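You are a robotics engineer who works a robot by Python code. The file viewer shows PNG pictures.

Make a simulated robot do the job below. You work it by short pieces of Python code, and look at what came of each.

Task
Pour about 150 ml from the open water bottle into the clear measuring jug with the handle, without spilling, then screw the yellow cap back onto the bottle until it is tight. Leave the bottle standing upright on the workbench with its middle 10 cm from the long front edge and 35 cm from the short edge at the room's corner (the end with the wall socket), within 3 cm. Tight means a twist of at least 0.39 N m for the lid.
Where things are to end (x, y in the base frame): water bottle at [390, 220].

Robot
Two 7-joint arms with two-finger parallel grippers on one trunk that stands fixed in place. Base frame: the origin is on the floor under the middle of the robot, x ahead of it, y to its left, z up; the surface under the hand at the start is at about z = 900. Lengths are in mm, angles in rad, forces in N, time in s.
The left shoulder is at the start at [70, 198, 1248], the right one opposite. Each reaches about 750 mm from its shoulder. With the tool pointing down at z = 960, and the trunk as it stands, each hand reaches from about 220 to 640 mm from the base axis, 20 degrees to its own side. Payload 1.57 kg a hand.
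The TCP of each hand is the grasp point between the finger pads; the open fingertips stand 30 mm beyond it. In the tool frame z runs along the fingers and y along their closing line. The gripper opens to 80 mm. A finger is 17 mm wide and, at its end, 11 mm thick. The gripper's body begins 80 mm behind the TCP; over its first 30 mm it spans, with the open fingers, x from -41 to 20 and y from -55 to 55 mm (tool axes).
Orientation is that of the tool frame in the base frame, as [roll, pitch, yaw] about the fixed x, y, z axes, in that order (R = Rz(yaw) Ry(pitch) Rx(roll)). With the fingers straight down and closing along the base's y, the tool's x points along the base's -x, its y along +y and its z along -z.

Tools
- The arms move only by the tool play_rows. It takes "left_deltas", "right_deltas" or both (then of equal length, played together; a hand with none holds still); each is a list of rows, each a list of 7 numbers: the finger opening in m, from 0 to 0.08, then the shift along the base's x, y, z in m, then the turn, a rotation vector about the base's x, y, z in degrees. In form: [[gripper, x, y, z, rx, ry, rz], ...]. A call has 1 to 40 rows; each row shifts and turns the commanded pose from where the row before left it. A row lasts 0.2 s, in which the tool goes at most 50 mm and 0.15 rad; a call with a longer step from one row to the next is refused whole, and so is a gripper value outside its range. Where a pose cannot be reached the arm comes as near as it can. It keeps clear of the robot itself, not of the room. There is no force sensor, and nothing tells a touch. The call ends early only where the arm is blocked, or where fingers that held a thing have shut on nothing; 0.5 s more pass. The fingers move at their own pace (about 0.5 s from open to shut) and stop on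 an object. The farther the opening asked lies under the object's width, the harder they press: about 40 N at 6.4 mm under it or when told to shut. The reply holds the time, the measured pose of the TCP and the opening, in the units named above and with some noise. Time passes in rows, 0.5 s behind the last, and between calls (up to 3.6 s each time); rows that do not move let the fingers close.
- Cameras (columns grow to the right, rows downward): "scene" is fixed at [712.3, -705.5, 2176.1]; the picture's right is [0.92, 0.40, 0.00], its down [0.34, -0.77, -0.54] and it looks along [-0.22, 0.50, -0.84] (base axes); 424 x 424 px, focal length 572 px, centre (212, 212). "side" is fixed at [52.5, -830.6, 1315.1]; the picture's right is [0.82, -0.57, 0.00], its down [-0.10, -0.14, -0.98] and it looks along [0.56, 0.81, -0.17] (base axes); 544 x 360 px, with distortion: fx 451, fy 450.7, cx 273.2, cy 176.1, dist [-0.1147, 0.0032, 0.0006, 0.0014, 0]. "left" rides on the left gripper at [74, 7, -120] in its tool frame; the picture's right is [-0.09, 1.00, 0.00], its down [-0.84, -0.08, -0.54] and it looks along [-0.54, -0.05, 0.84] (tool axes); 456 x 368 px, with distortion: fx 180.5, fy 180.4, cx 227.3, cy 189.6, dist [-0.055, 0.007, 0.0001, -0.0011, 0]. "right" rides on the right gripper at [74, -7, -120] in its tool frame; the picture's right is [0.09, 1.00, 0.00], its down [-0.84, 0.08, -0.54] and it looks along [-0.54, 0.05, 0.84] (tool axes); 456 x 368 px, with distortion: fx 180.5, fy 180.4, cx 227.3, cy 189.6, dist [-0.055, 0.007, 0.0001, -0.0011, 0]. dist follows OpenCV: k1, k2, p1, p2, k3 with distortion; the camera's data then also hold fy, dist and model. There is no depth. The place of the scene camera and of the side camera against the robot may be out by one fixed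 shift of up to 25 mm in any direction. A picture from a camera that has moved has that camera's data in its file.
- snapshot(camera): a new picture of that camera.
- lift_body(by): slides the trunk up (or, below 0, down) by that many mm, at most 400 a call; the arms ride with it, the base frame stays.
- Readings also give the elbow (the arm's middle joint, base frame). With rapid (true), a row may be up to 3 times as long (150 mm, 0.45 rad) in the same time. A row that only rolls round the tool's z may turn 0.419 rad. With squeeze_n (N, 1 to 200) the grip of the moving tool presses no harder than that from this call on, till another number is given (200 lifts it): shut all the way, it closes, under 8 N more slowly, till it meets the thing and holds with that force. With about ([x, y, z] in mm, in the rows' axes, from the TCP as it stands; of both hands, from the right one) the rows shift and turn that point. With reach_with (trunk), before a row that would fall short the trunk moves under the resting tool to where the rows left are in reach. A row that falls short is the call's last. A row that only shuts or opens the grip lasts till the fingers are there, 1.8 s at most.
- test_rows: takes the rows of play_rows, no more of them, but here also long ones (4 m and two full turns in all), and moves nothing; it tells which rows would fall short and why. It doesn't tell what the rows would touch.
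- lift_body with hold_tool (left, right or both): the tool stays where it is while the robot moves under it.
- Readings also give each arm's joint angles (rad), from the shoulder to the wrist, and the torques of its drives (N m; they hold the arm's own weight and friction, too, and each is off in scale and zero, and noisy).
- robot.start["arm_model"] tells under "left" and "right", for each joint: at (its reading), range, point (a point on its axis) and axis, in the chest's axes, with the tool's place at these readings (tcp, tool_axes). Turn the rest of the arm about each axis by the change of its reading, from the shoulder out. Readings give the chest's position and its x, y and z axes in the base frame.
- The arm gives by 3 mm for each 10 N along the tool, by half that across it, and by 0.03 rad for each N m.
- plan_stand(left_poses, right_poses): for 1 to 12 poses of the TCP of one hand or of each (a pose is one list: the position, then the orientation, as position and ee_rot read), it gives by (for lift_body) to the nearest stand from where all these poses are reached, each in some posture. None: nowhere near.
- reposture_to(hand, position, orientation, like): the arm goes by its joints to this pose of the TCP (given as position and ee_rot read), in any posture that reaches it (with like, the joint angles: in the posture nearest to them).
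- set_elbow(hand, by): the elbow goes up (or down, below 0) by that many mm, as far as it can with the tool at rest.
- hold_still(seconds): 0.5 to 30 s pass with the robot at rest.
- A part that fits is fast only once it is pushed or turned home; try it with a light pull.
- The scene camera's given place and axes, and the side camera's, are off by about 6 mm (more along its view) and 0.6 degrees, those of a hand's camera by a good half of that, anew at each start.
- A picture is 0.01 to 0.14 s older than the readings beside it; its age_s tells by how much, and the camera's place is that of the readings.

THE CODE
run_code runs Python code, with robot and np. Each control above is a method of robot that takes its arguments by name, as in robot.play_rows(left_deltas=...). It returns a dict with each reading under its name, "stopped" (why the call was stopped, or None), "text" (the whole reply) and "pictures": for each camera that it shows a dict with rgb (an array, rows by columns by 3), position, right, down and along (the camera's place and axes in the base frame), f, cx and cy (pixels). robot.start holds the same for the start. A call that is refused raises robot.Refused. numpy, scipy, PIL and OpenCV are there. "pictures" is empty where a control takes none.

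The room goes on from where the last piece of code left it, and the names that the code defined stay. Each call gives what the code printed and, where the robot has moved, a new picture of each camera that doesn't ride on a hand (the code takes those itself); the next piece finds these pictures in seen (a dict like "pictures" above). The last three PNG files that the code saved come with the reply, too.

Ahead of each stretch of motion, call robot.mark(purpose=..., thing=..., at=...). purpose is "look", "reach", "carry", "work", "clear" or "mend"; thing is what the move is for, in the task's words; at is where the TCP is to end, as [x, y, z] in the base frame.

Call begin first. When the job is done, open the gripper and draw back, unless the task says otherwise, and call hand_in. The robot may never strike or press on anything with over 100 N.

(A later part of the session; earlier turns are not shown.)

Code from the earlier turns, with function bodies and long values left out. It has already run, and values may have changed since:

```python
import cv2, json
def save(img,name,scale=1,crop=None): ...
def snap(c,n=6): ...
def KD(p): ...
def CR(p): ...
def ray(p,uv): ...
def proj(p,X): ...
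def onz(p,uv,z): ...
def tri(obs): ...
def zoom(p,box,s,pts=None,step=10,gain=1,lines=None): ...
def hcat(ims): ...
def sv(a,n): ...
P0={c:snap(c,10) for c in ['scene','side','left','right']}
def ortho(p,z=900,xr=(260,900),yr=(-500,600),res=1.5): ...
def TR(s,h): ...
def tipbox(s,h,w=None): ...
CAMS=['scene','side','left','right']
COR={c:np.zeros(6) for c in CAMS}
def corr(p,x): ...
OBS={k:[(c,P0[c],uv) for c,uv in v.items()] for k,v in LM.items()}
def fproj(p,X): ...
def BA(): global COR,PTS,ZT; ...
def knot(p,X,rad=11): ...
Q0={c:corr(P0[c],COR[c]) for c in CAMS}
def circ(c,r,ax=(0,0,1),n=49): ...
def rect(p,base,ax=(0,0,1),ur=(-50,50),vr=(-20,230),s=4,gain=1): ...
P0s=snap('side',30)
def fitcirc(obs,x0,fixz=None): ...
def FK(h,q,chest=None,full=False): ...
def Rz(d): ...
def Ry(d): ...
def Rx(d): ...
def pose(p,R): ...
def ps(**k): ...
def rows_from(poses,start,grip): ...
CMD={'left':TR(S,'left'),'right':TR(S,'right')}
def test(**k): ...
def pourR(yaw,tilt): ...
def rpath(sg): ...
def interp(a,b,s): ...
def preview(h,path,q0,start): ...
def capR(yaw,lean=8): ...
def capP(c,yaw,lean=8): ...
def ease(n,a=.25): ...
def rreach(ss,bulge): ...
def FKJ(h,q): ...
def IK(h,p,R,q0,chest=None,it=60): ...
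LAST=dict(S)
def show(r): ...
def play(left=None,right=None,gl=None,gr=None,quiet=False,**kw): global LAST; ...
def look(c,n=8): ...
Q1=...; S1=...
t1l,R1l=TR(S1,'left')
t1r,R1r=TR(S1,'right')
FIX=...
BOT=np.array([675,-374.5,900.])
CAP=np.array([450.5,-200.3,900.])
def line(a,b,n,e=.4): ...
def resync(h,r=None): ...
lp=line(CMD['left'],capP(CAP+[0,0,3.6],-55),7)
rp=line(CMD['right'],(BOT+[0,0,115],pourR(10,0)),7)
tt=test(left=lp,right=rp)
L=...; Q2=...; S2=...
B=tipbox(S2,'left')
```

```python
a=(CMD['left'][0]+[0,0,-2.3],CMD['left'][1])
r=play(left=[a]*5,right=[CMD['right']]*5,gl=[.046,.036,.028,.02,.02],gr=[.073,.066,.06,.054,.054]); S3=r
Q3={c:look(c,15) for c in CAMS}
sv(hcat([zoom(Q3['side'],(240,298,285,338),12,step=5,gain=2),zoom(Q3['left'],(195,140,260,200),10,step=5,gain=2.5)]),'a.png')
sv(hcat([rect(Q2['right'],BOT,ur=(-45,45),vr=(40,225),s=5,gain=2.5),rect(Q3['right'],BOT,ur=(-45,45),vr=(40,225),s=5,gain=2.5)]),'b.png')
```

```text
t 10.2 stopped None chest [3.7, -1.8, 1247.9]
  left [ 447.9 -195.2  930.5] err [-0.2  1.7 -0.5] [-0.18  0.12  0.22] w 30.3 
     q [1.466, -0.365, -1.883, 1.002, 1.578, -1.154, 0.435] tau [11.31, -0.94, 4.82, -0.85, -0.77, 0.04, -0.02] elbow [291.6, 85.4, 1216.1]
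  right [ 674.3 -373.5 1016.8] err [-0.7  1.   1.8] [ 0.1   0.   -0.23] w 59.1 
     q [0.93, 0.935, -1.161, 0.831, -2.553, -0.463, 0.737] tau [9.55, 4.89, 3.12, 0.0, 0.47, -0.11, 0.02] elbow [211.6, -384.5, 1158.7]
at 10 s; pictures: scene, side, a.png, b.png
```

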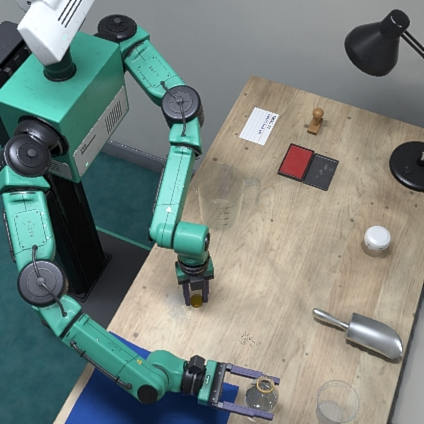

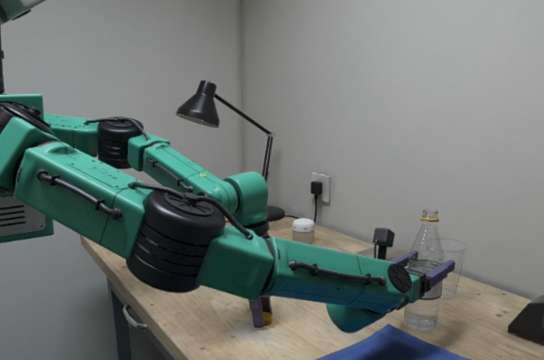

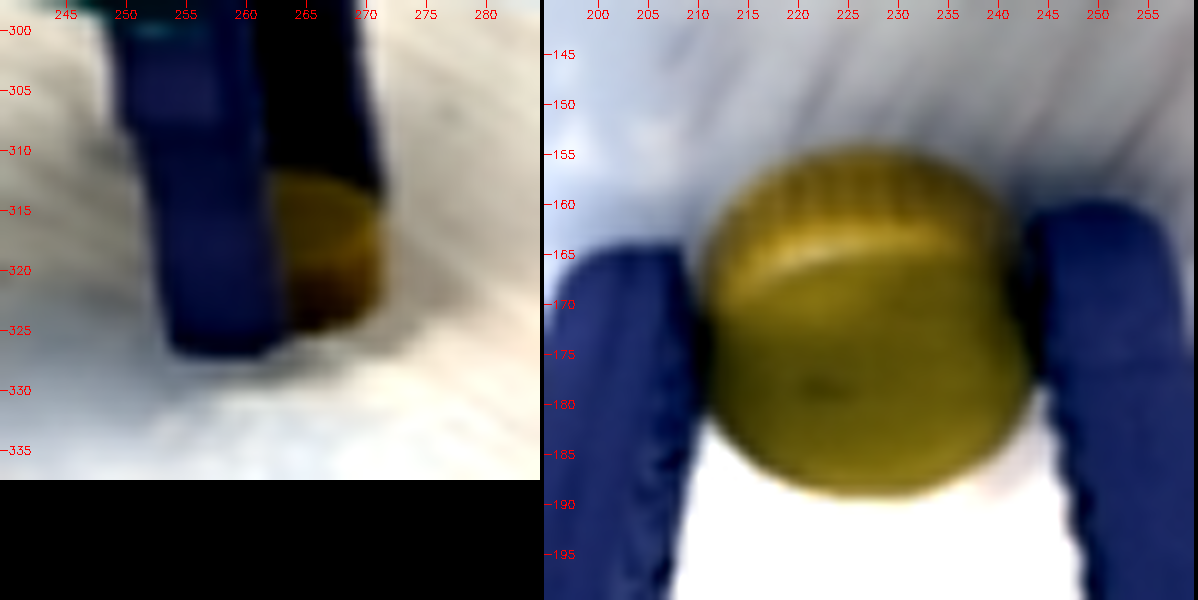

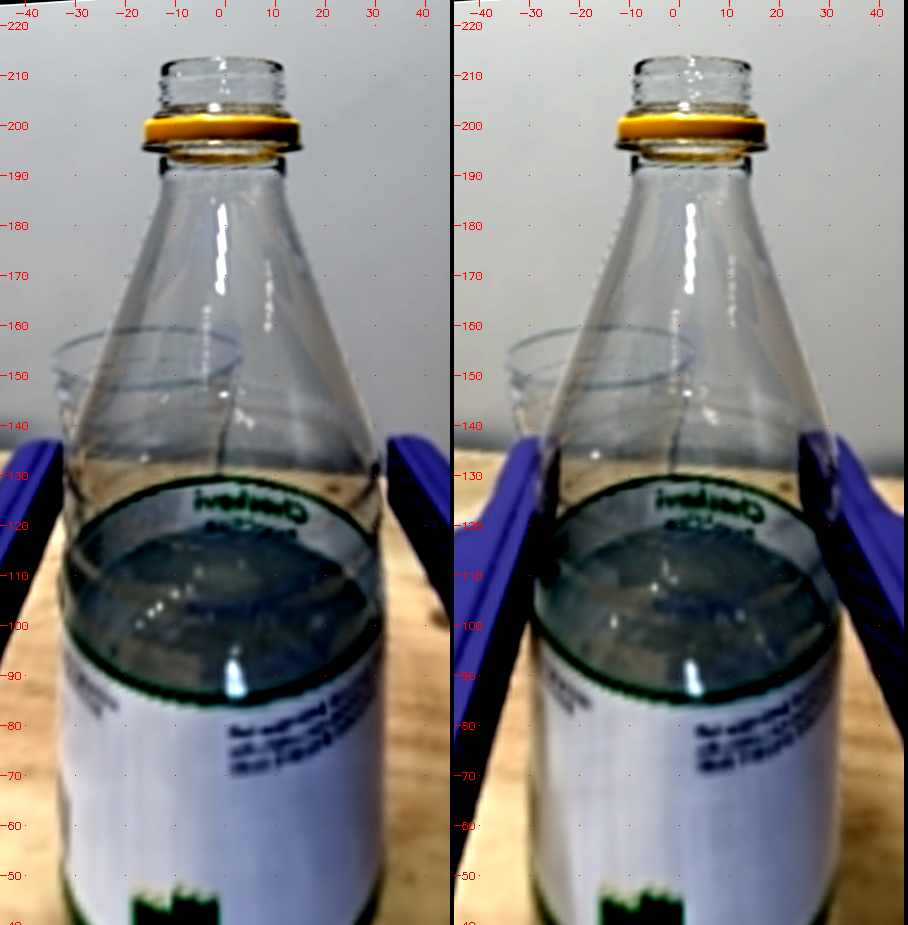

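```python
robot.mark(purpose='carry',thing='water bottle and yellow cap',at=[675,-374.5,1105])
r=robot.lift_body(by=90); LAST=r
for h in CMD: CMD[h]=(CMD[h][0]+[0,0,90],CMD[h][1])
show(r)
PROF=np.array([(0,26),(3,29),(8,31),(130,31),(135,30),(140,28.3),(150,24.8),(160,21.2),(170,17.6),(180,14),(187,12),(190,11.4),(211,11.4)])
def vol_level(h,wall=.7,floor=1.5):
    z=np.linspace(floor,h,500); return np.trapezoid(np.pi*(np.interp(z,*PROF.T)-wall)**2,z)/1000
def vol_tilt(th,head=0,wall=.7,floor=1.5):
    z=np.linspace(floor,211,800); r=np.interp(z,*PROF.T)-wall; t=np.radians(th)
    s=-r[-1]+((211-z)*np.cos(t)+head)/np.sin(t); u=np.clip(s/r,-1,1)
    return np.trapezoid(r*r*(np.arcsin(u)+u*np.sqrt(1-u*u)+np.pi/2),z)/1000
V0=vol_level(99.5); print('V0',V0,'cap',vol_level(211))
for th in [70,75,78,80,82,84,86,87,88,89,90,91,92]: print(th,round(V0-vol_tilt(th)),round(V0-vol_tilt(th,2)))
def tcp_est(h,n=30):
    ps=[robot.snapshot(camera=h)['pictures'][h] for i in range(n)]
    print(np.std([p['position'] for p in ps],0))
tcp_est('right',8)
```

```text
t 11.9 stopped None chest [3.8, -2.9, 1338.6]
  left [ 448.3 -196.6 1020.3] err [ 0.2  0.3 -0.7] [-0.39  0.32  0.18] w 30.3 
     q [1.47, -0.363, -1.887, 1.007, 1.58, -1.15, 0.44] tau [11.93, -0.86, 4.77, -1.8, -0.64, -0.01, -0.09] elbow [291.1, 83.8, 1308.9]
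  right [ 675.2 -376.4 1104.8] err [ 0.2 -1.9 -0.2] [ 0.09  0.06 -0.11] w 58.7 
     q [0.967, 0.939, -1.248, 0.817, -2.468, -0.485, 0.702] tau [13.21, 5.25, 4.66, 1.21, 1.01, -1.02, 0.05] elbow [217.1, -386.6, 1253.9]
V0 280.97763582590454 cap 462.5402795285103
70 -150 -157
75 -119 -130
78 -85 -101
80 -52 -71
82 -13 -33
84 30 9
86 74 53
87 96 75
88 118 97
89 139 119
90 160 140
91 180 161
92 199 181
[1.13686838e-13 5.68434189e-14 0.00000000e+00]
at 12 s; pictures: scene, side
```

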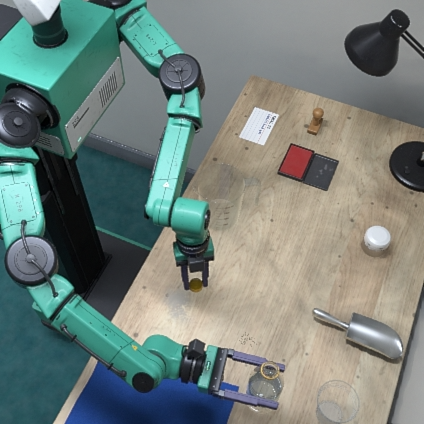

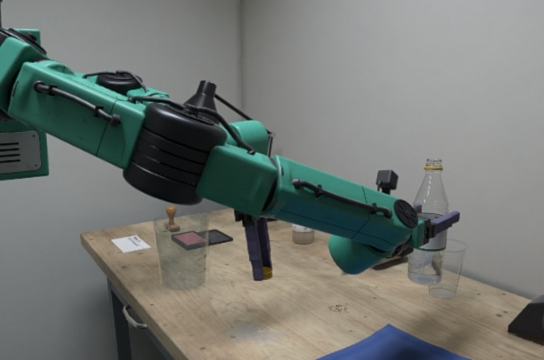

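```python
for c in CAMS: Q0[c]=corr(P0s if c=='side' else P0[c],COR[c])
rim,e=fitcirc([(Q0['left'],[(178.3,95),(186,119),(199,129.5),(213,133.2),(241.5,110),(242.5,97),(238.5,80),(229,68.5)]),
 (Q0['scene'],[(222,162.5),(230,164.5),(244.7,183),(212,164),(204,169.5),(215,202),(240,172)]),
 (Q0['right'],[(420,126),(415.3,141.3),(411.3,147.3),(405,153),(367.8,137),(366,148)]),
 (Q0['side'],[(208.5,219),(179,211.5)])],[400,45,1040,55]); print(rim); JUG=rim[:3]
YP=68; DP=Rz(YP)@[0,1,0]
def bez(Ps,s):
    Ps=[np.array(p,float) for p in Ps]
    while len(Ps)>1: Ps=[a*(1-s)+b*s for a,b in zip(Ps,Ps[1:])]
    return Ps[0]
def sm(s,a,b): t=np.clip((s-a)/(b-a),0,1); return t*t*(3-2*t)
TP=JUG-106*DP+[0,0,40]
N=30
ss=np.r_[ease(25,.35),np.ones(5)]; yy=np.r_[ease(18,.35),np.ones(12)]; th=np.r_[np.zeros(13),ease(17,.3)]*70
rp=[(bez([CMD['right'][0],[620,-230,1105],TP-70*DP+[0,-25,15],TP],s),pourR(10+(YP-10)*y,t)) for s,y,t in zip(ss,yy,th)]
sl=np.r_[ease(15,.35),np.ones(N-15)]
lp=[(bez([CMD['left'][0],[445,-185,1150],[435,-40,1215],[425,115,1215]],s),capR(-55+55*sm(s,.15,1))) for s in sl]
RIM=circ(JUG,59,n=120)
def clear(p,R):
    L=(RIM-p)@R; h=L[:,0]+115; d=np.hypot(L[:,1],L[:,2])-np.interp(h,*PROF.T); d=np.where(h>211,np.hypot(np.maximum(d,0),h-211),d)
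    f=np.linalg.norm(np.maximum(np.abs(L-[0,0,-25])-[9,46,55],0),axis=1)
    return round(d.min()),round(f.min())
for (p,R),(pl,Rl_),t in zip(rp,lp,th): print(p.round(),round(t),clear(p,R),'mouth',(p+96*R[:,0]-JUG).round(),'wrist',(p-210*R[:,2]).round(),'L',pl.round())
tt=test(left=lp,right=rp); print(tt)
print(test(right=rp+[(TP,pourR(YP,93)),(TP,pourR(YP,50)),([530,-50,1085],pourR(60,0)),([445,-95,1015],pourR(50,0))]))
rr=np.array(rows_from(lp,CMD['left'],0)); print(np.linalg.norm(rr[:,1:4],axis=1).max(),np.linalg.norm(rr[:,4:],axis=1).max())
rr=np.array(rows_from(rp,CMD['right'],0)); print(np.linalg.norm(rr[:,1:4],axis=1).max(),np.linalg.norm(rr[:,4:],axis=1).max())
```

```text
[ 405.70417297   48.88841772 1043.80095955   58.78961745]
[ 674. -372. 1105.] 0 (410, 375) mouth [ 269. -421.  157.] wrist [ 468. -411. 1105.] L [ 448. -196. 1026.]
[ 672. -366. 1105.] 0 (403, 371) mouth [ 266. -415.  157.] wrist [ 467. -410. 1105.] L [ 448. -194. 1041.]
[ 668. -356. 1105.] 0 (392, 363) mouth [ 262. -405.  157.] wrist [ 465. -409. 1105.] L [ 447. -188. 1062.]
[ 663. -342. 1105.] 0 (378, 352) mouth [ 257. -391.  157.] wrist [ 463. -407. 1105.] L [ 446. -177. 1088.]
[ 657. -324. 1105.] 0 (360, 339) mouth [ 251. -373.  157.] wrist [ 462. -402. 1105.] L [ 444. -159. 1113.]
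[ 649. -304. 1105.] 0 (339, 323) mouth [ 244. -353.  157.] wrist [ 461. -396. 1105.] L [ 442. -136. 1137.]
[ 641. -281. 1104.] 0 (315, 303) mouth [ 236. -330.  156.] wrist [ 460. -387. 1104.] L [ 440. -109. 1157.]
[ 633. -257. 1104.] 0 (291, 280) mouth [ 227. -306.  156.] wrist [ 460. -376. 1104.] L [ 438.  -79. 1175.]
[ 624. -232. 1103.] 0 (266, 256) mouth [ 218. -281.  155.] wrist [ 461. -364. 1103.] L [ 436.  -45. 1189.]
[ 615. -207. 1102.] 0 (241, 231) mouth [ 210. -256.  155.] wrist [ 463. -351. 1102.] L [ 433.   -9. 1200.]
[ 607. -183. 1102.] 0 (217, 206) mouth [ 201. -232.  154.] wrist [ 465. -338. 1102.] L [ 431.   29. 1208.]
[ 598. -159. 1101.] 0 (193, 181) mouth [ 192. -208.  153.] wrist [ 468. -325. 1101.] L [ 428.   63. 1213.]
[ 589. -136. 1099.] 0 (170, 158) mouth [ 183. -185.  152.] wrist [ 472. -311. 1099.] L [ 427.   91. 1214.]
[ 580. -114. 1098.] 1 (149, 136) mouth [ 173. -162.  150.] wrist [ 475. -296. 1098.] L [ 425.  109. 1215.]
[ 571.  -93. 1097.] 3 (130, 116) mouth [ 160. -140.  149.] wrist [ 476. -281. 1097.] L [ 425.  115. 1215.]
[ 561.  -73. 1095.] 7 (113, 97) mouth [ 145. -118.  147.] wrist [ 476. -265. 1095.] L [ 425.  115. 1215.]
[ 552.  -55. 1094.] 11 (97, 80) mouth [129. -97. 144.] wrist [ 471. -249. 1094.] L [ 425.  115. 1215.]
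[ 543.  -38. 1092.] 17 (82, 65) mouth [111. -77. 140.] wrist [ 464. -233. 1092.] L [ 425.  115. 1215.]
[ 534.  -24. 1090.] 22 (68, 52) mouth [ 95. -60. 136.] wrist [ 455. -219. 1090.] L [ 425.  115. 1215.]
[ 525.  -13. 1089.] 27 (57, 41) mouth [ 79. -46. 130.] wrist [ 447. -208. 1089.] L [ 425.  115. 1215.]
[ 518.   -4. 1087.] 32 (47, 32) mouth [ 65. -34. 124.] wrist [ 439. -199. 1087.] L [ 425.  115. 1215.]
[ 512.    2. 1086.] 38 (40, 25) mouth [ 52. -25. 118.] wrist [ 433. -193. 1086.] L [ 425.  115. 1215.]
[ 508.    6. 1085.] 43 (35, 20) mouth [ 41. -18. 111.] wrist [ 429. -189. 1085.] L [ 425.  115. 1215.]
[ 505.    8. 1084.] 48 (31, 16) mouth [ 33. -14. 104.] wrist [ 426. -186. 1084.] L [ 425.  115. 1215.]
[ 504.    9. 1084.] 53 (29, 15) mouth [ 27. -11.  97.] wrist [ 425. -186. 1084.] L [ 425.  115. 1215.]
[ 504.    9. 1084.] 59 (28, 16) mouth [22. -9. 90.] wrist [ 425. -186. 1084.] L [ 425.  115. 1215.]
[ 504.    9. 1084.] 63 (28, 18) mouth [19. -8. 83.] wrist [ 425. -186. 1084.] L [ 425.  115. 1215.]
[ 504.    9. 1084.] 67 (28, 21) mouth [16. -7. 78.] wrist [ 425. -186. 1084.] L [ 425.  115. 1215.]
[ 504.    9. 1084.] 69 (27, 22) mouth [15. -6. 74.] wrist [ 425. -186. 1084.] L [ 425.  115. 1215.]
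[ 504.    9. 1084.] 70 (27, 23) mouth [15. -6. 73.] wrist [ 425. -186. 1084.] L [ 425.  115. 1215.]
every row is in reach
right hand would fall short: row 16, 17, 18, 19, 20, 21, 22, 23, 24, 25, 26, 27, 28, 29, 30, 31, 32, 33, 34 (row 16: the arm would meet the other arm; short by 10.0 mm and 0.035 rad; another posture of the arm reaches the last pose; with reach_with the robot looks for a place from which the rows are in reach)
0.038365227221698536 8.618200503397746
0.026322654696528426 5.255847721409506
at 12 s; pictures: scene, side
```

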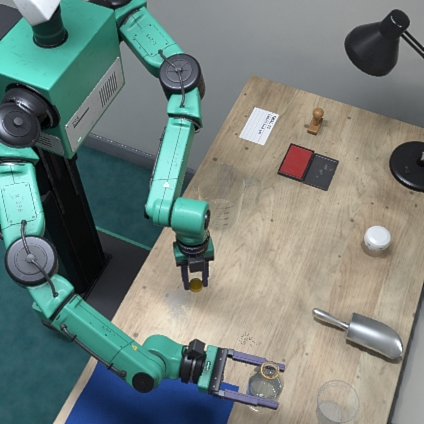

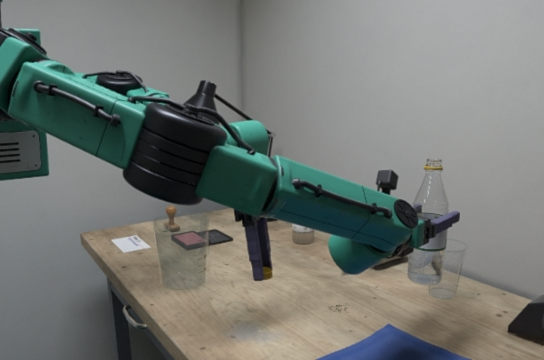

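```python
lp=[(p,capR(-55+55*s)) for (p,R),s in zip(lp,sl)]
ex=[(TP,pourR(YP,93)),(TP,pourR(YP,50)),([530,-50,1085],pourR(60,0)),([445,-95,1015],pourR(50,0))]
tt=test(left=lp+[lp[-1]]*4,right=rp+ex); print(tt)
if tt.startswith('every'):
    robot.mark(purpose='carry',thing='water bottle to the measuring jug',at=[float(x) for x in TP])
    r=play(left=lp,right=rp,gr=.05); S4=r
    Q4={c:look(c,30) for c in CAMS}
    sv(np.vstack([zoom(Q4[c],(0,0,456,368),2,step=50) for c in ('left','right')]),'a.png')
    sv(hcat([zoom(Q4['side'],(135,160,300,300),5),zoom(Q4['scene'],(185,140,310,240),6)]),'b.png')
```

```text
every row is in reach
t 19.0 stopped None chest [4.5, -0.1, 1338.4]
  left [ 425.1  116.8 1215.1] err [0.1 1.8 0.1] [ 0.09  0.38 -0.19] w 30.2 
     q [2.012, 0.862, -1.731, 2.196, 1.772, -1.517, 1.307] tau [9.63, -0.23, 6.38, -2.4, -0.72, 0.01, -0.12] elbow [239.5, 368.9, 1413.4]
  right [ 503.5    9.2 1084.9] err [-0.5  0.   1.1] [-0.27  0.35 -0.07] w 58.5 
     q [1.239, 0.737, -1.82, 1.386, -2.552, -0.665, -0.539] tau [11.96, 1.06, 5.66, 1.03, 0.93, -1.12, -0.1] elbow [259.2, -346.6, 1264.9]
at 19 s; pictures: scene, side, a.png, b.png
```

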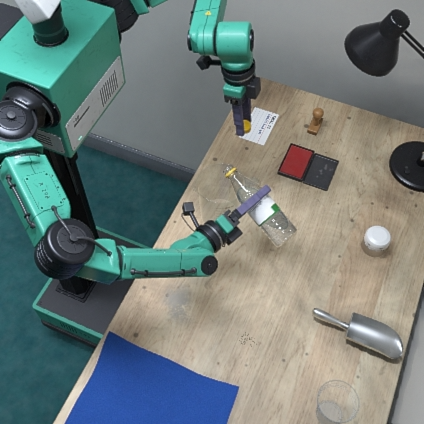

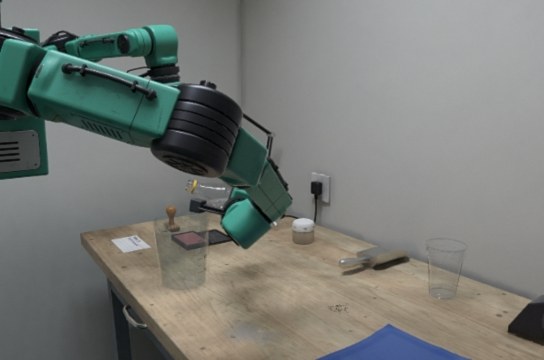

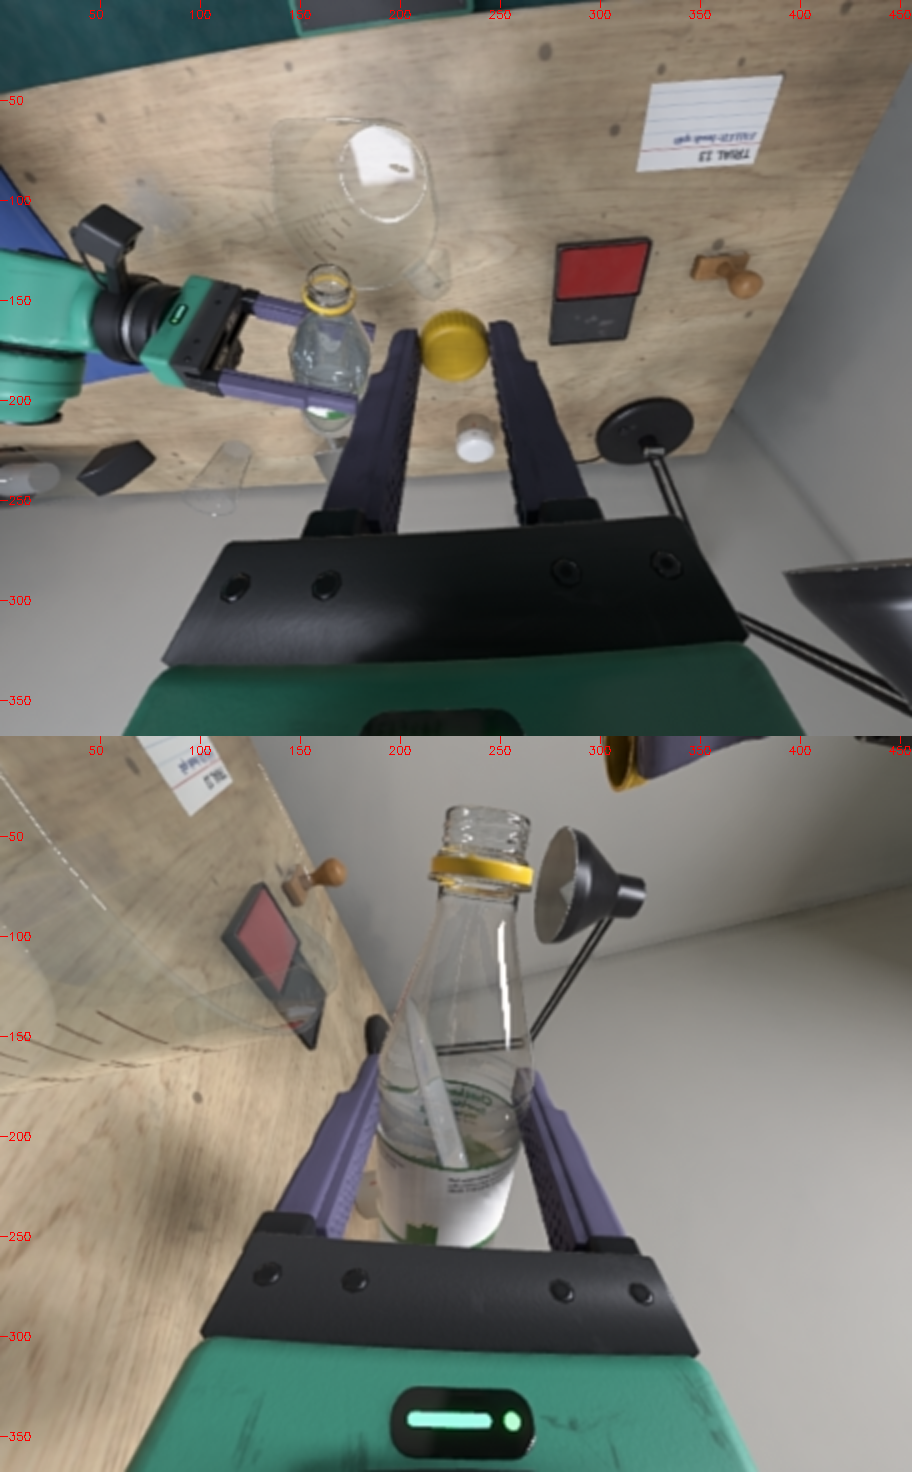

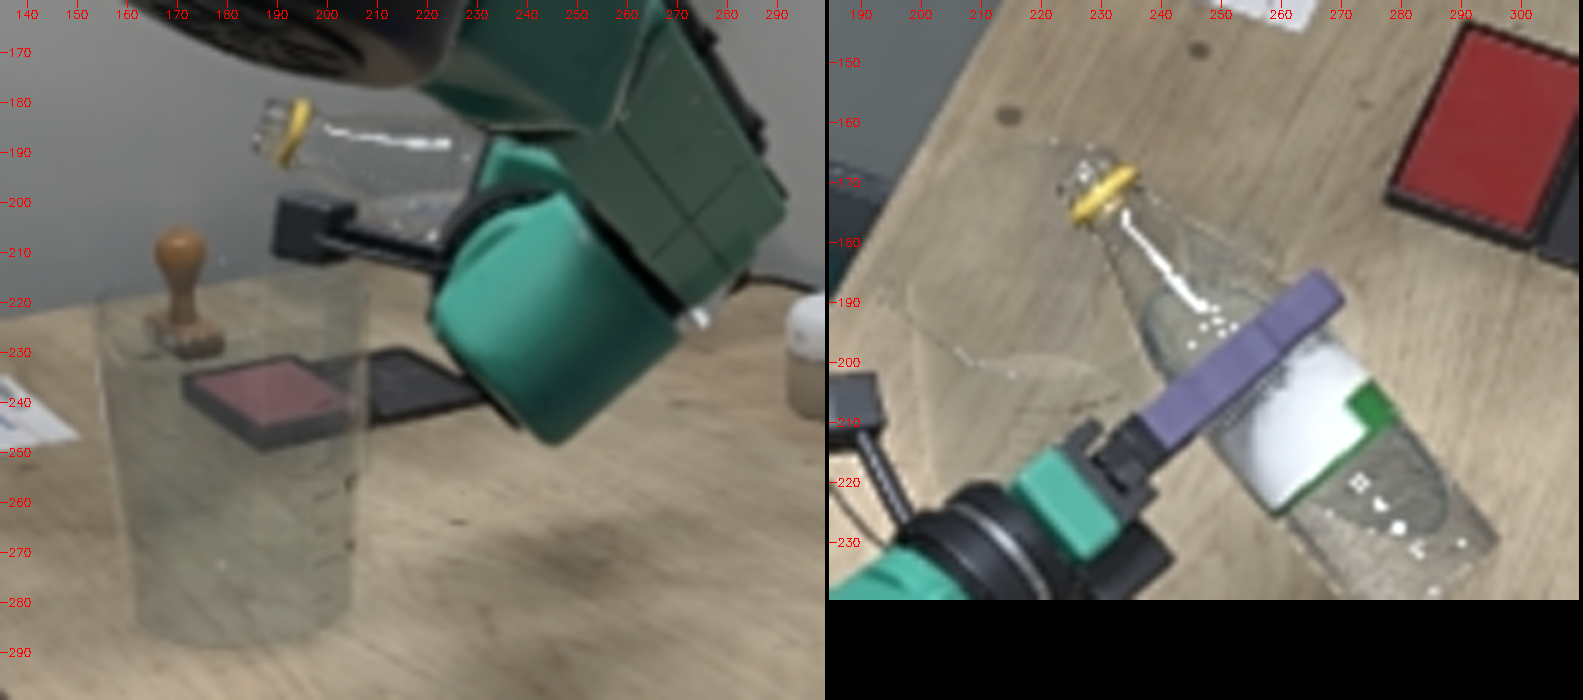

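```python
X,e=tri([(Q4['side'],(188.3,184)),(Q4['scene'],(227.2,168)),(Q4['left'],(164,139.5))]); t,R=TR(S4,'right'); print('mouth',X,e,'rel jug',X-JUG,'in tool',(X-t)@R)
def brect(q,r,**k):
    t,R=TR(r,'right'); return rect(q,t-115*R[:,0],R[:,0],**k)
sv(hcat([brect(Q3['right'],S3,ur=(-45,45),vr=(40,225),s=5,gain=2.5),brect(Q4['right'],S4,ur=(-45,45),vr=(40,225),s=5,gain=2.5),brect(Q4['scene'],S4,ur=(-45,45),vr=(-15,225),s=4,gain=2.5)]),'a.png')
def jr(z): return 45.8+(58.3-45.8)*z/144
def unwrap(p,ar=(-110,0),zr=(-5,110),s=6,gain=3,img=None):
    A=np.radians(np.arange(*ar,1.1/s)); Z=np.arange(zr[1],zr[0],-1/s)
    G=np.stack([JUG[0]+jr(Z)[:,None]*np.cos(A),JUG[1]+jr(Z)[:,None]*np.sin(A),900+Z[:,None]+0*A],-1)
    uv=proj(p,G.reshape(-1,3)).reshape(G.shape[:2]+(2,)).astype(np.float32)
    a=cv2.remap((p['rgb'] if img is None else img).astype(np.float32),uv[...,0],uv[...,1],cv2.INTER_CUBIC)
    a=np.ascontiguousarray(np.clip((a-np.median(a,(0,1)))*gain+128,0,255).astype(np.uint8))
    for z in range(0,zr[1],10):
        j=int((zr[1]-z)*s); cv2.line(a,(0,j),(6,j),(255,0,0)); cv2.putText(a,str(z),(7,j+4),0,.35,(255,0,0))
        for i in range(40,a.shape[1],40): cv2.circle(a,(i,j),0,(255,0,0))
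    return a
sv(hcat([unwrap(Q0['scene'],(-90,-20)),unwrap(Q4['side'],(-90,-20)),unwrap(Q4['left'],(-90,-20))]),'b.png')
sv(hcat([zoom(Q4['left'],(130,50,230,160),8,gain=2.5),rect(Q4['side'],[JUG[0],JUG[1],900],ur=(-65,65),vr=(-30,160),s=4.5,gain=3)]),'c.png')
```

```text
mouth [ 423.47631672   42.93542844 1118.22738438] [array([-0.3,  0.2]), array([ 0.4, -0.1]), array([-0.7,  0.1])] rel jug [17.77214375 -5.95298928 74.42642483] in tool [93.0056109   1.25823262  0.97814023]
at 19 s; pictures: a.png, b.png, c.png
```

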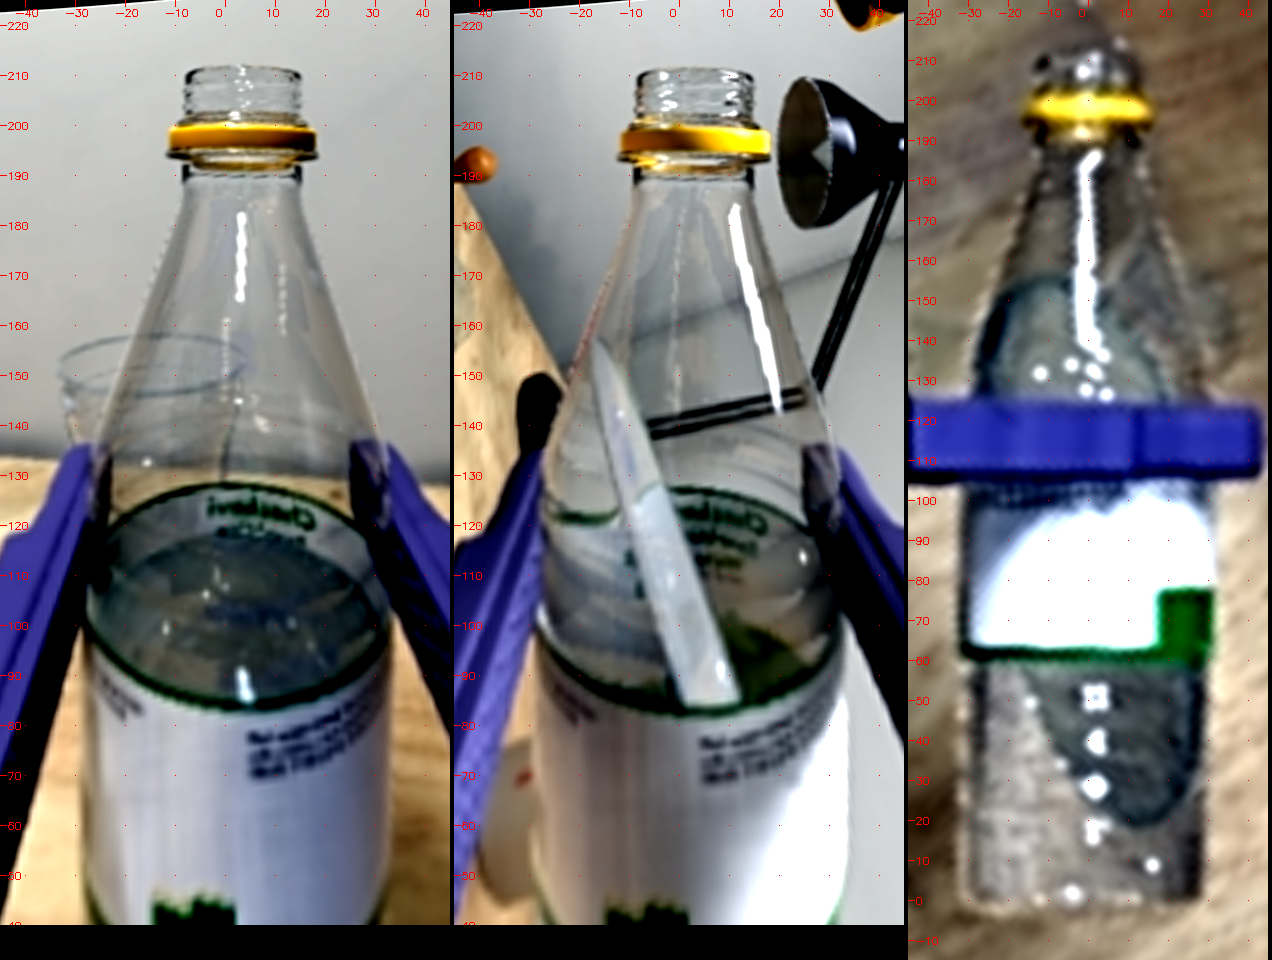

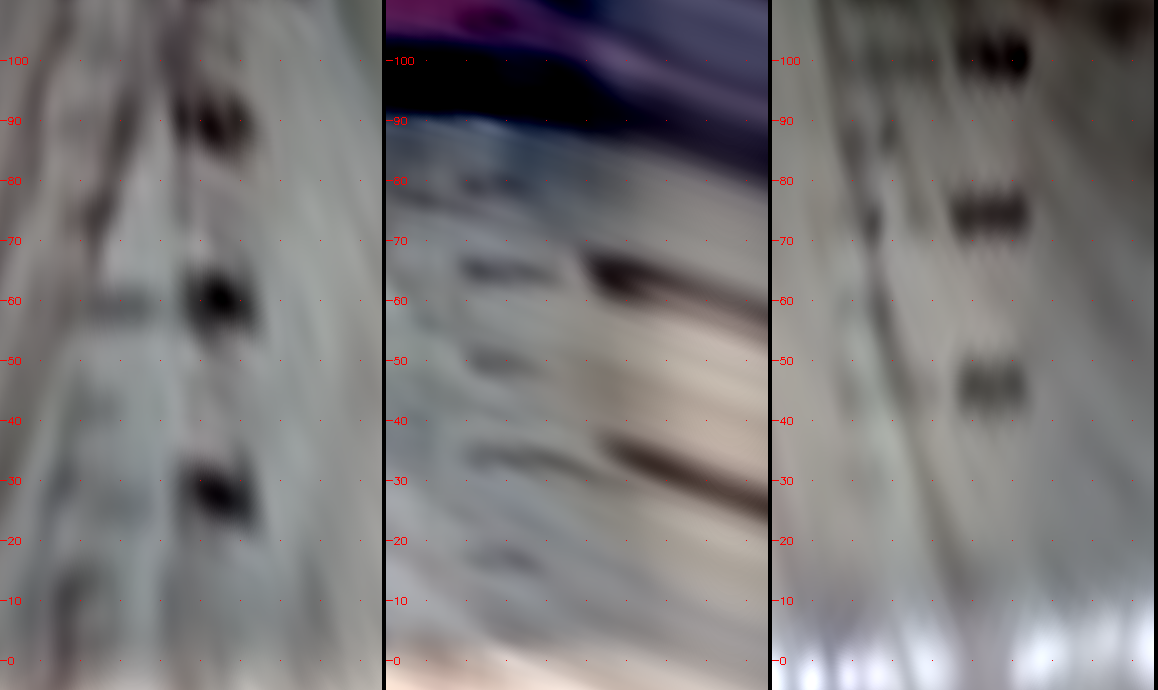

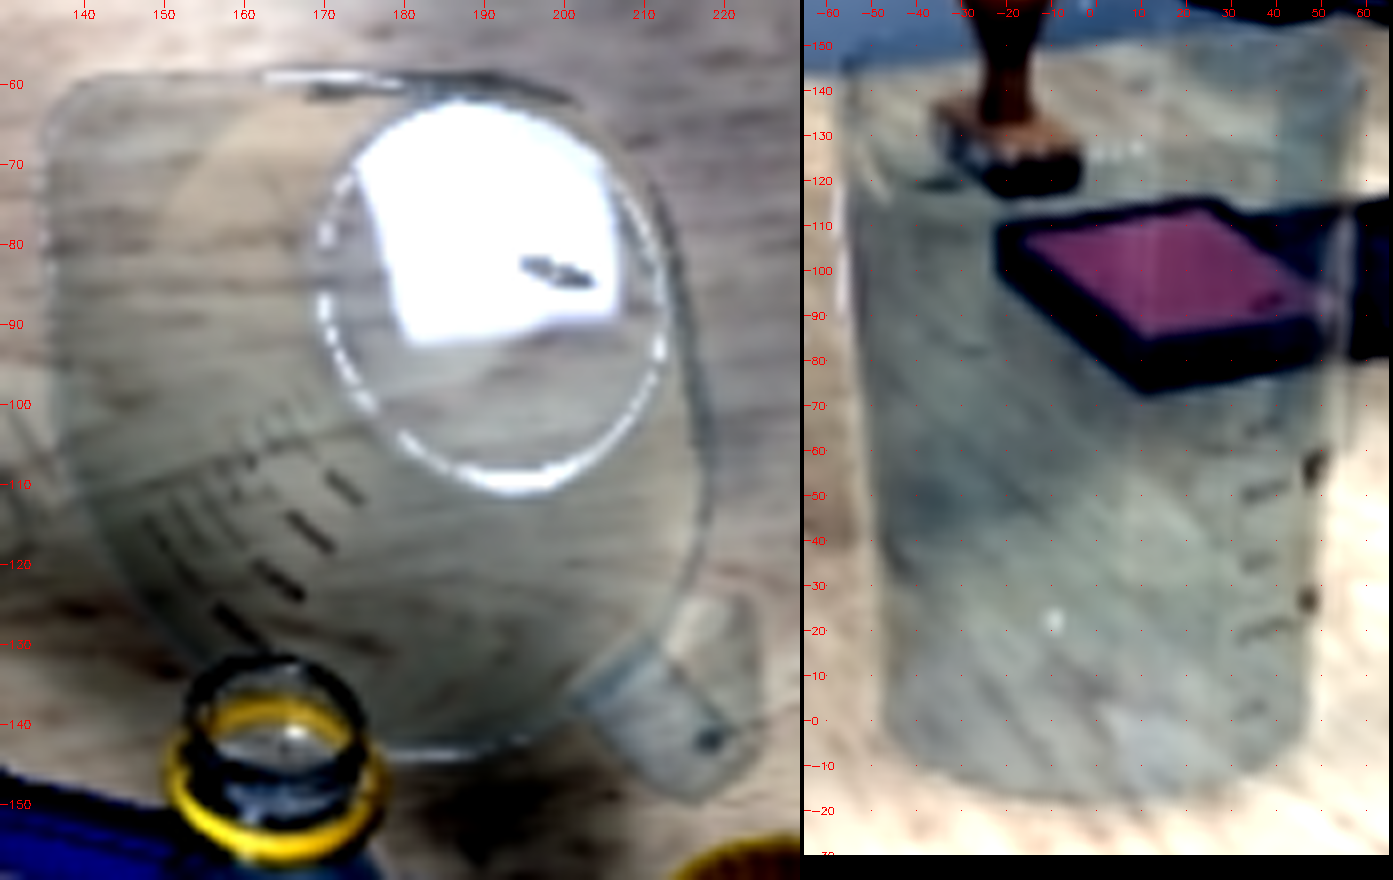

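```python
TP2=JUG-104*DP+[0,0,38]
robot.mark(purpose='work',thing='pour water from the bottle into the measuring jug',at=[float(x) for x in TP2])
ths=[71,73,75.5,78,80,81.5,82.5,83.4,84.2,85]
rp=[(TP+(TP2-TP)*(t-70)/15,pourR(YP,t)) for t in ths]
r=play(right=rp)
def tilt(r): return np.degrees(np.arccos(TR(r,'right')[1][2,0]))
def jugviews(r,n=20):
    Q={c:look(c,n) for c in CAMS}
    d=dict(Q['side']); a=Q['side']['rgb']; b=Q4['side']['rgb']; k=a[295:330,120:220].mean((0,1))/b[295:330,120:220].mean((0,1)); d['rgb']=a/k-b
    jb=[JUG[0],JUG[1],900]
    sv(hcat([rect(Q['side'],jb,ur=(-65,65),vr=(-30,200),s=4.5,gain=3),rect(d,jb,ur=(-65,65),vr=(-30,200),s=4.5,gain=8)]),'a.png')
    sv(hcat([brect(Q['right'],r,ur=(-70,45),vr=(70,225),s=5,gain=2.5),brect(Q['scene'],r,ur=(-45,45),vr=(-15,225),s=4,gain=2.5)]),'b.png')
    sv(zoom(Q['left'],(130,50,230,160),8,gain=2.5),'c.png')
    print('tilt',tilt(r)); return Q
Q5=jugviews(r); S5=r
```

```text
t 21.5 stopped None chest [4.8, 0.5, 1337.9]
  left [ 425.1  116.8 1215.1] err [0.1 1.8 0.1] [ 0.09  0.38 -0.19] w 30.2 
     q [2.014, 0.862, -1.728, 2.194, 1.775, -1.518, 1.307] tau [9.53, -0.24, 5.89, -2.24, -0.76, 0.05, -0.1] elbow [240.2, 369.9, 1413.0]
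  right [ 500.6   10.9 1083.5] err [-1.5  1.   1.7] [ 0.06  0.33 -0.32] w 58.5 
     q [1.257, 0.731, -1.861, 1.388, -2.496, -0.677, -0.843] tau [12.25, 1.03, 5.68, 0.99, 0.94, -1.13, -0.02] elbow [261.3, -346.2, 1266.9]
tilt 84.67149250528334
at 28 s; pictures: scene, side, a.png, b.png, c.png
```

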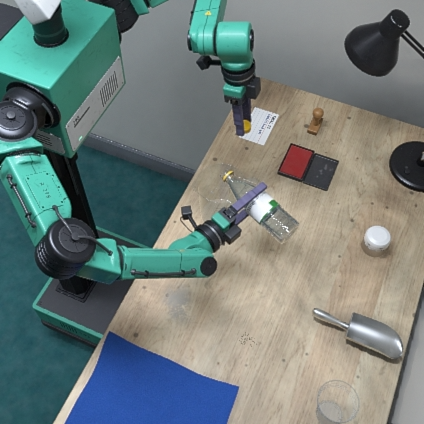

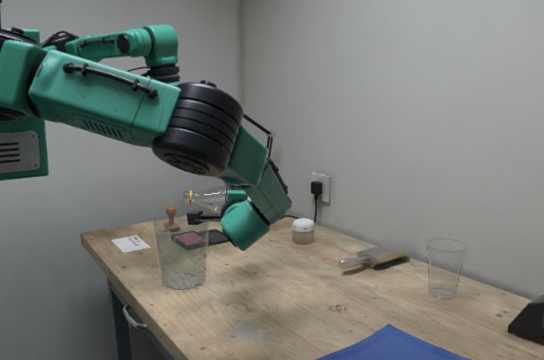

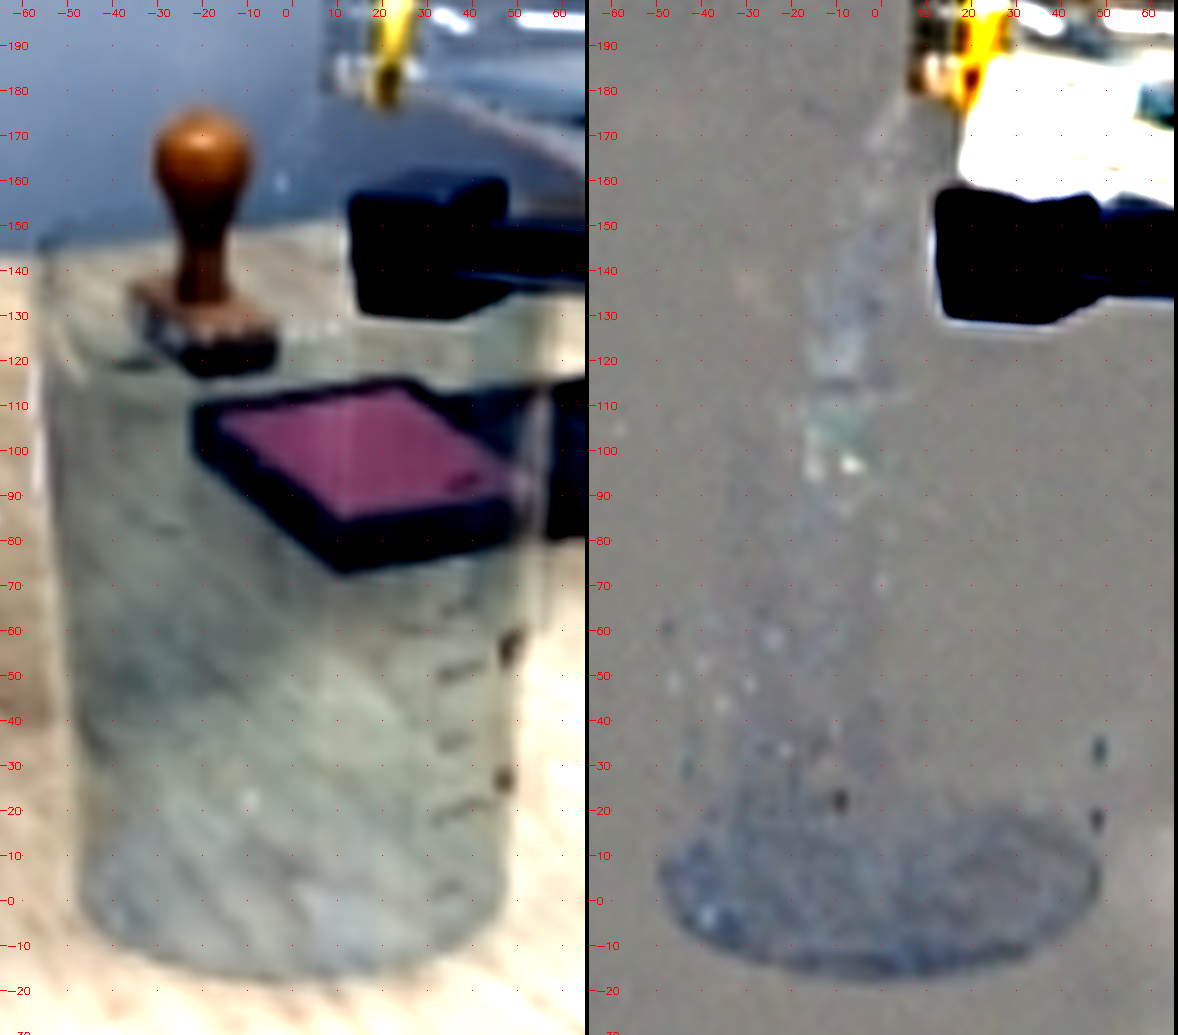

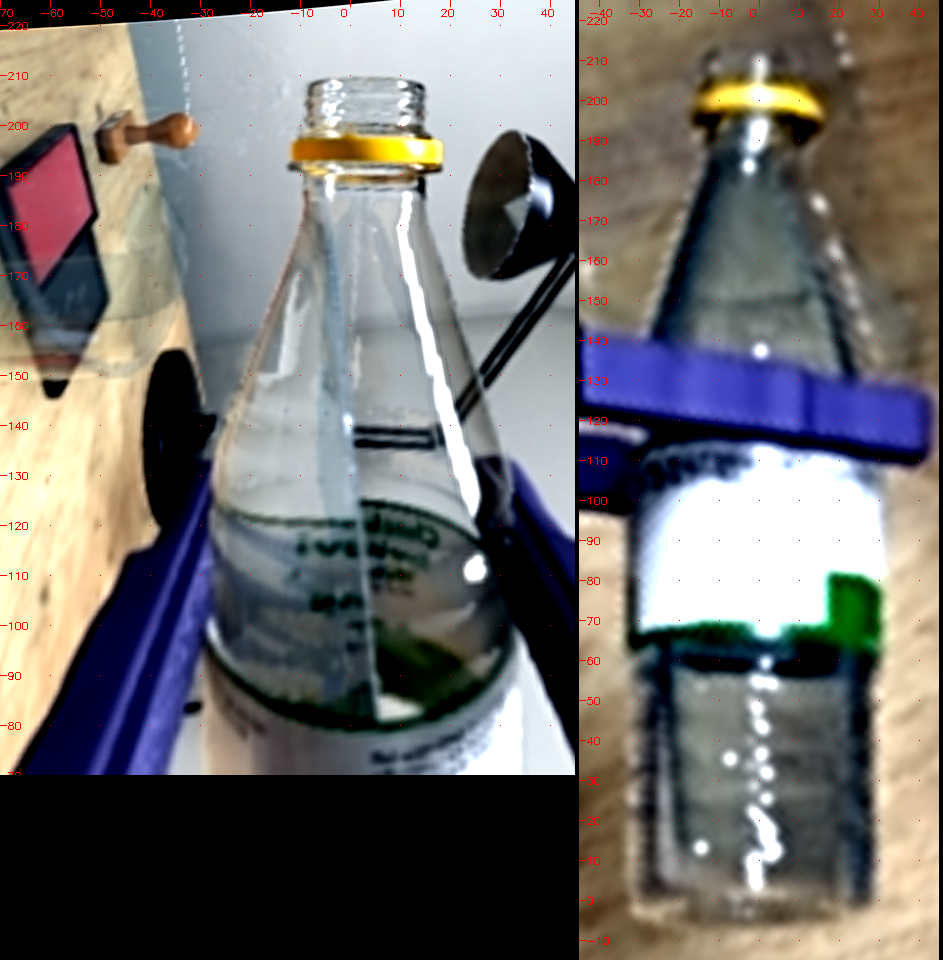

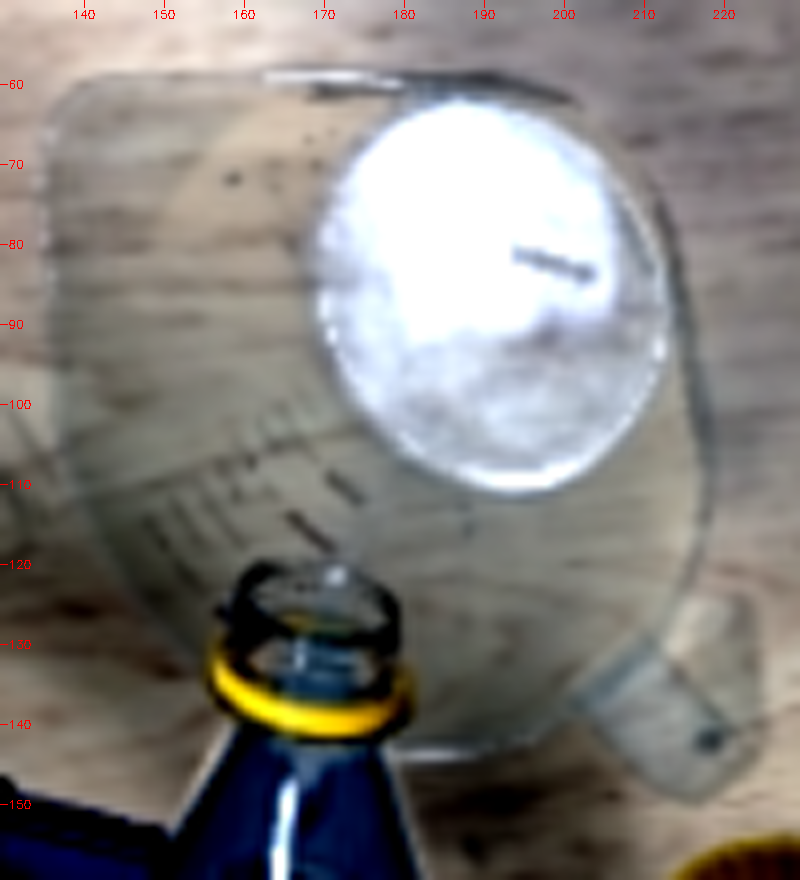

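```python
TP3=JUG-109*DP+[0,0,37]
ths=np.linspace(85,90,19)[1:]
rp=[(TP2+(TP3-TP2)*(t-85)/5,pourR(YP,t)) for t in ths]; rp+=[rp[-1]]*10
r=play(right=rp); S6=r
def sdiff(q):
    d=dict(q); a=q['rgb']; b=Q4['side']['rgb']; k=a[295:330,120:220].mean((0,1))/b[295:330,120:220].mean((0,1)); d['rgb']=a/k-b; return d
def jugviews(r,ns=8,nr=3,nl=3):
    Q={'side':look('side',ns),'right':look('right',nr),'left':look('left',nl)}
    jb=[JUG[0],JUG[1],900]
    sv(hcat([rect(Q['side'],jb,ur=(-65,65),vr=(-30,200),s=4.5,gain=3),rect(sdiff(Q['side']),jb,ur=(-65,65),vr=(-30,200),s=4.5,gain=6)]),'a.png')
    sv(hcat([brect(Q['right'],r,ur=(-70,45),vr=(70,225),s=5,gain=2.5),zoom(Q['right'],(0,60,100,190),6,gain=2.5)]),'b.png')
    sv(zoom(Q['left'],(130,50,230,160),8,gain=2.5),'c.png')
    print('tilt',tilt(r)); return Q
Q6=jugviews(r)
```

```text
t 37.5 stopped None chest [4.7, 0.5, 1337.9]
  left [ 425.1  116.9 1215.1] err [0.1 1.9 0.1] [ 0.09  0.38 -0.19] w 30.2 
     q [2.014, 0.862, -1.728, 2.194, 1.775, -1.518, 1.307] tau [9.47, -0.42, 6.02, -2.29, -0.76, 0.04, -0.01] elbow [240.2, 369.9, 1413.0]
  right [ 508.3    9.1 1080.5] err [ 1.5  1.  -0.3] [ 0.16  0.43 -0.21] w 58.5 
     q [1.25, 0.717, -1.847, 1.353, -2.522, -0.689, -0.899] tau [12.2, 0.82, 5.31, 1.23, 0.93, -0.97, -0.02] elbow [261.9, -342.6, 1265.5]
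tilt 89.54163376389533
at 39 s; pictures: scene, side, a.png, b.png, c.png
```

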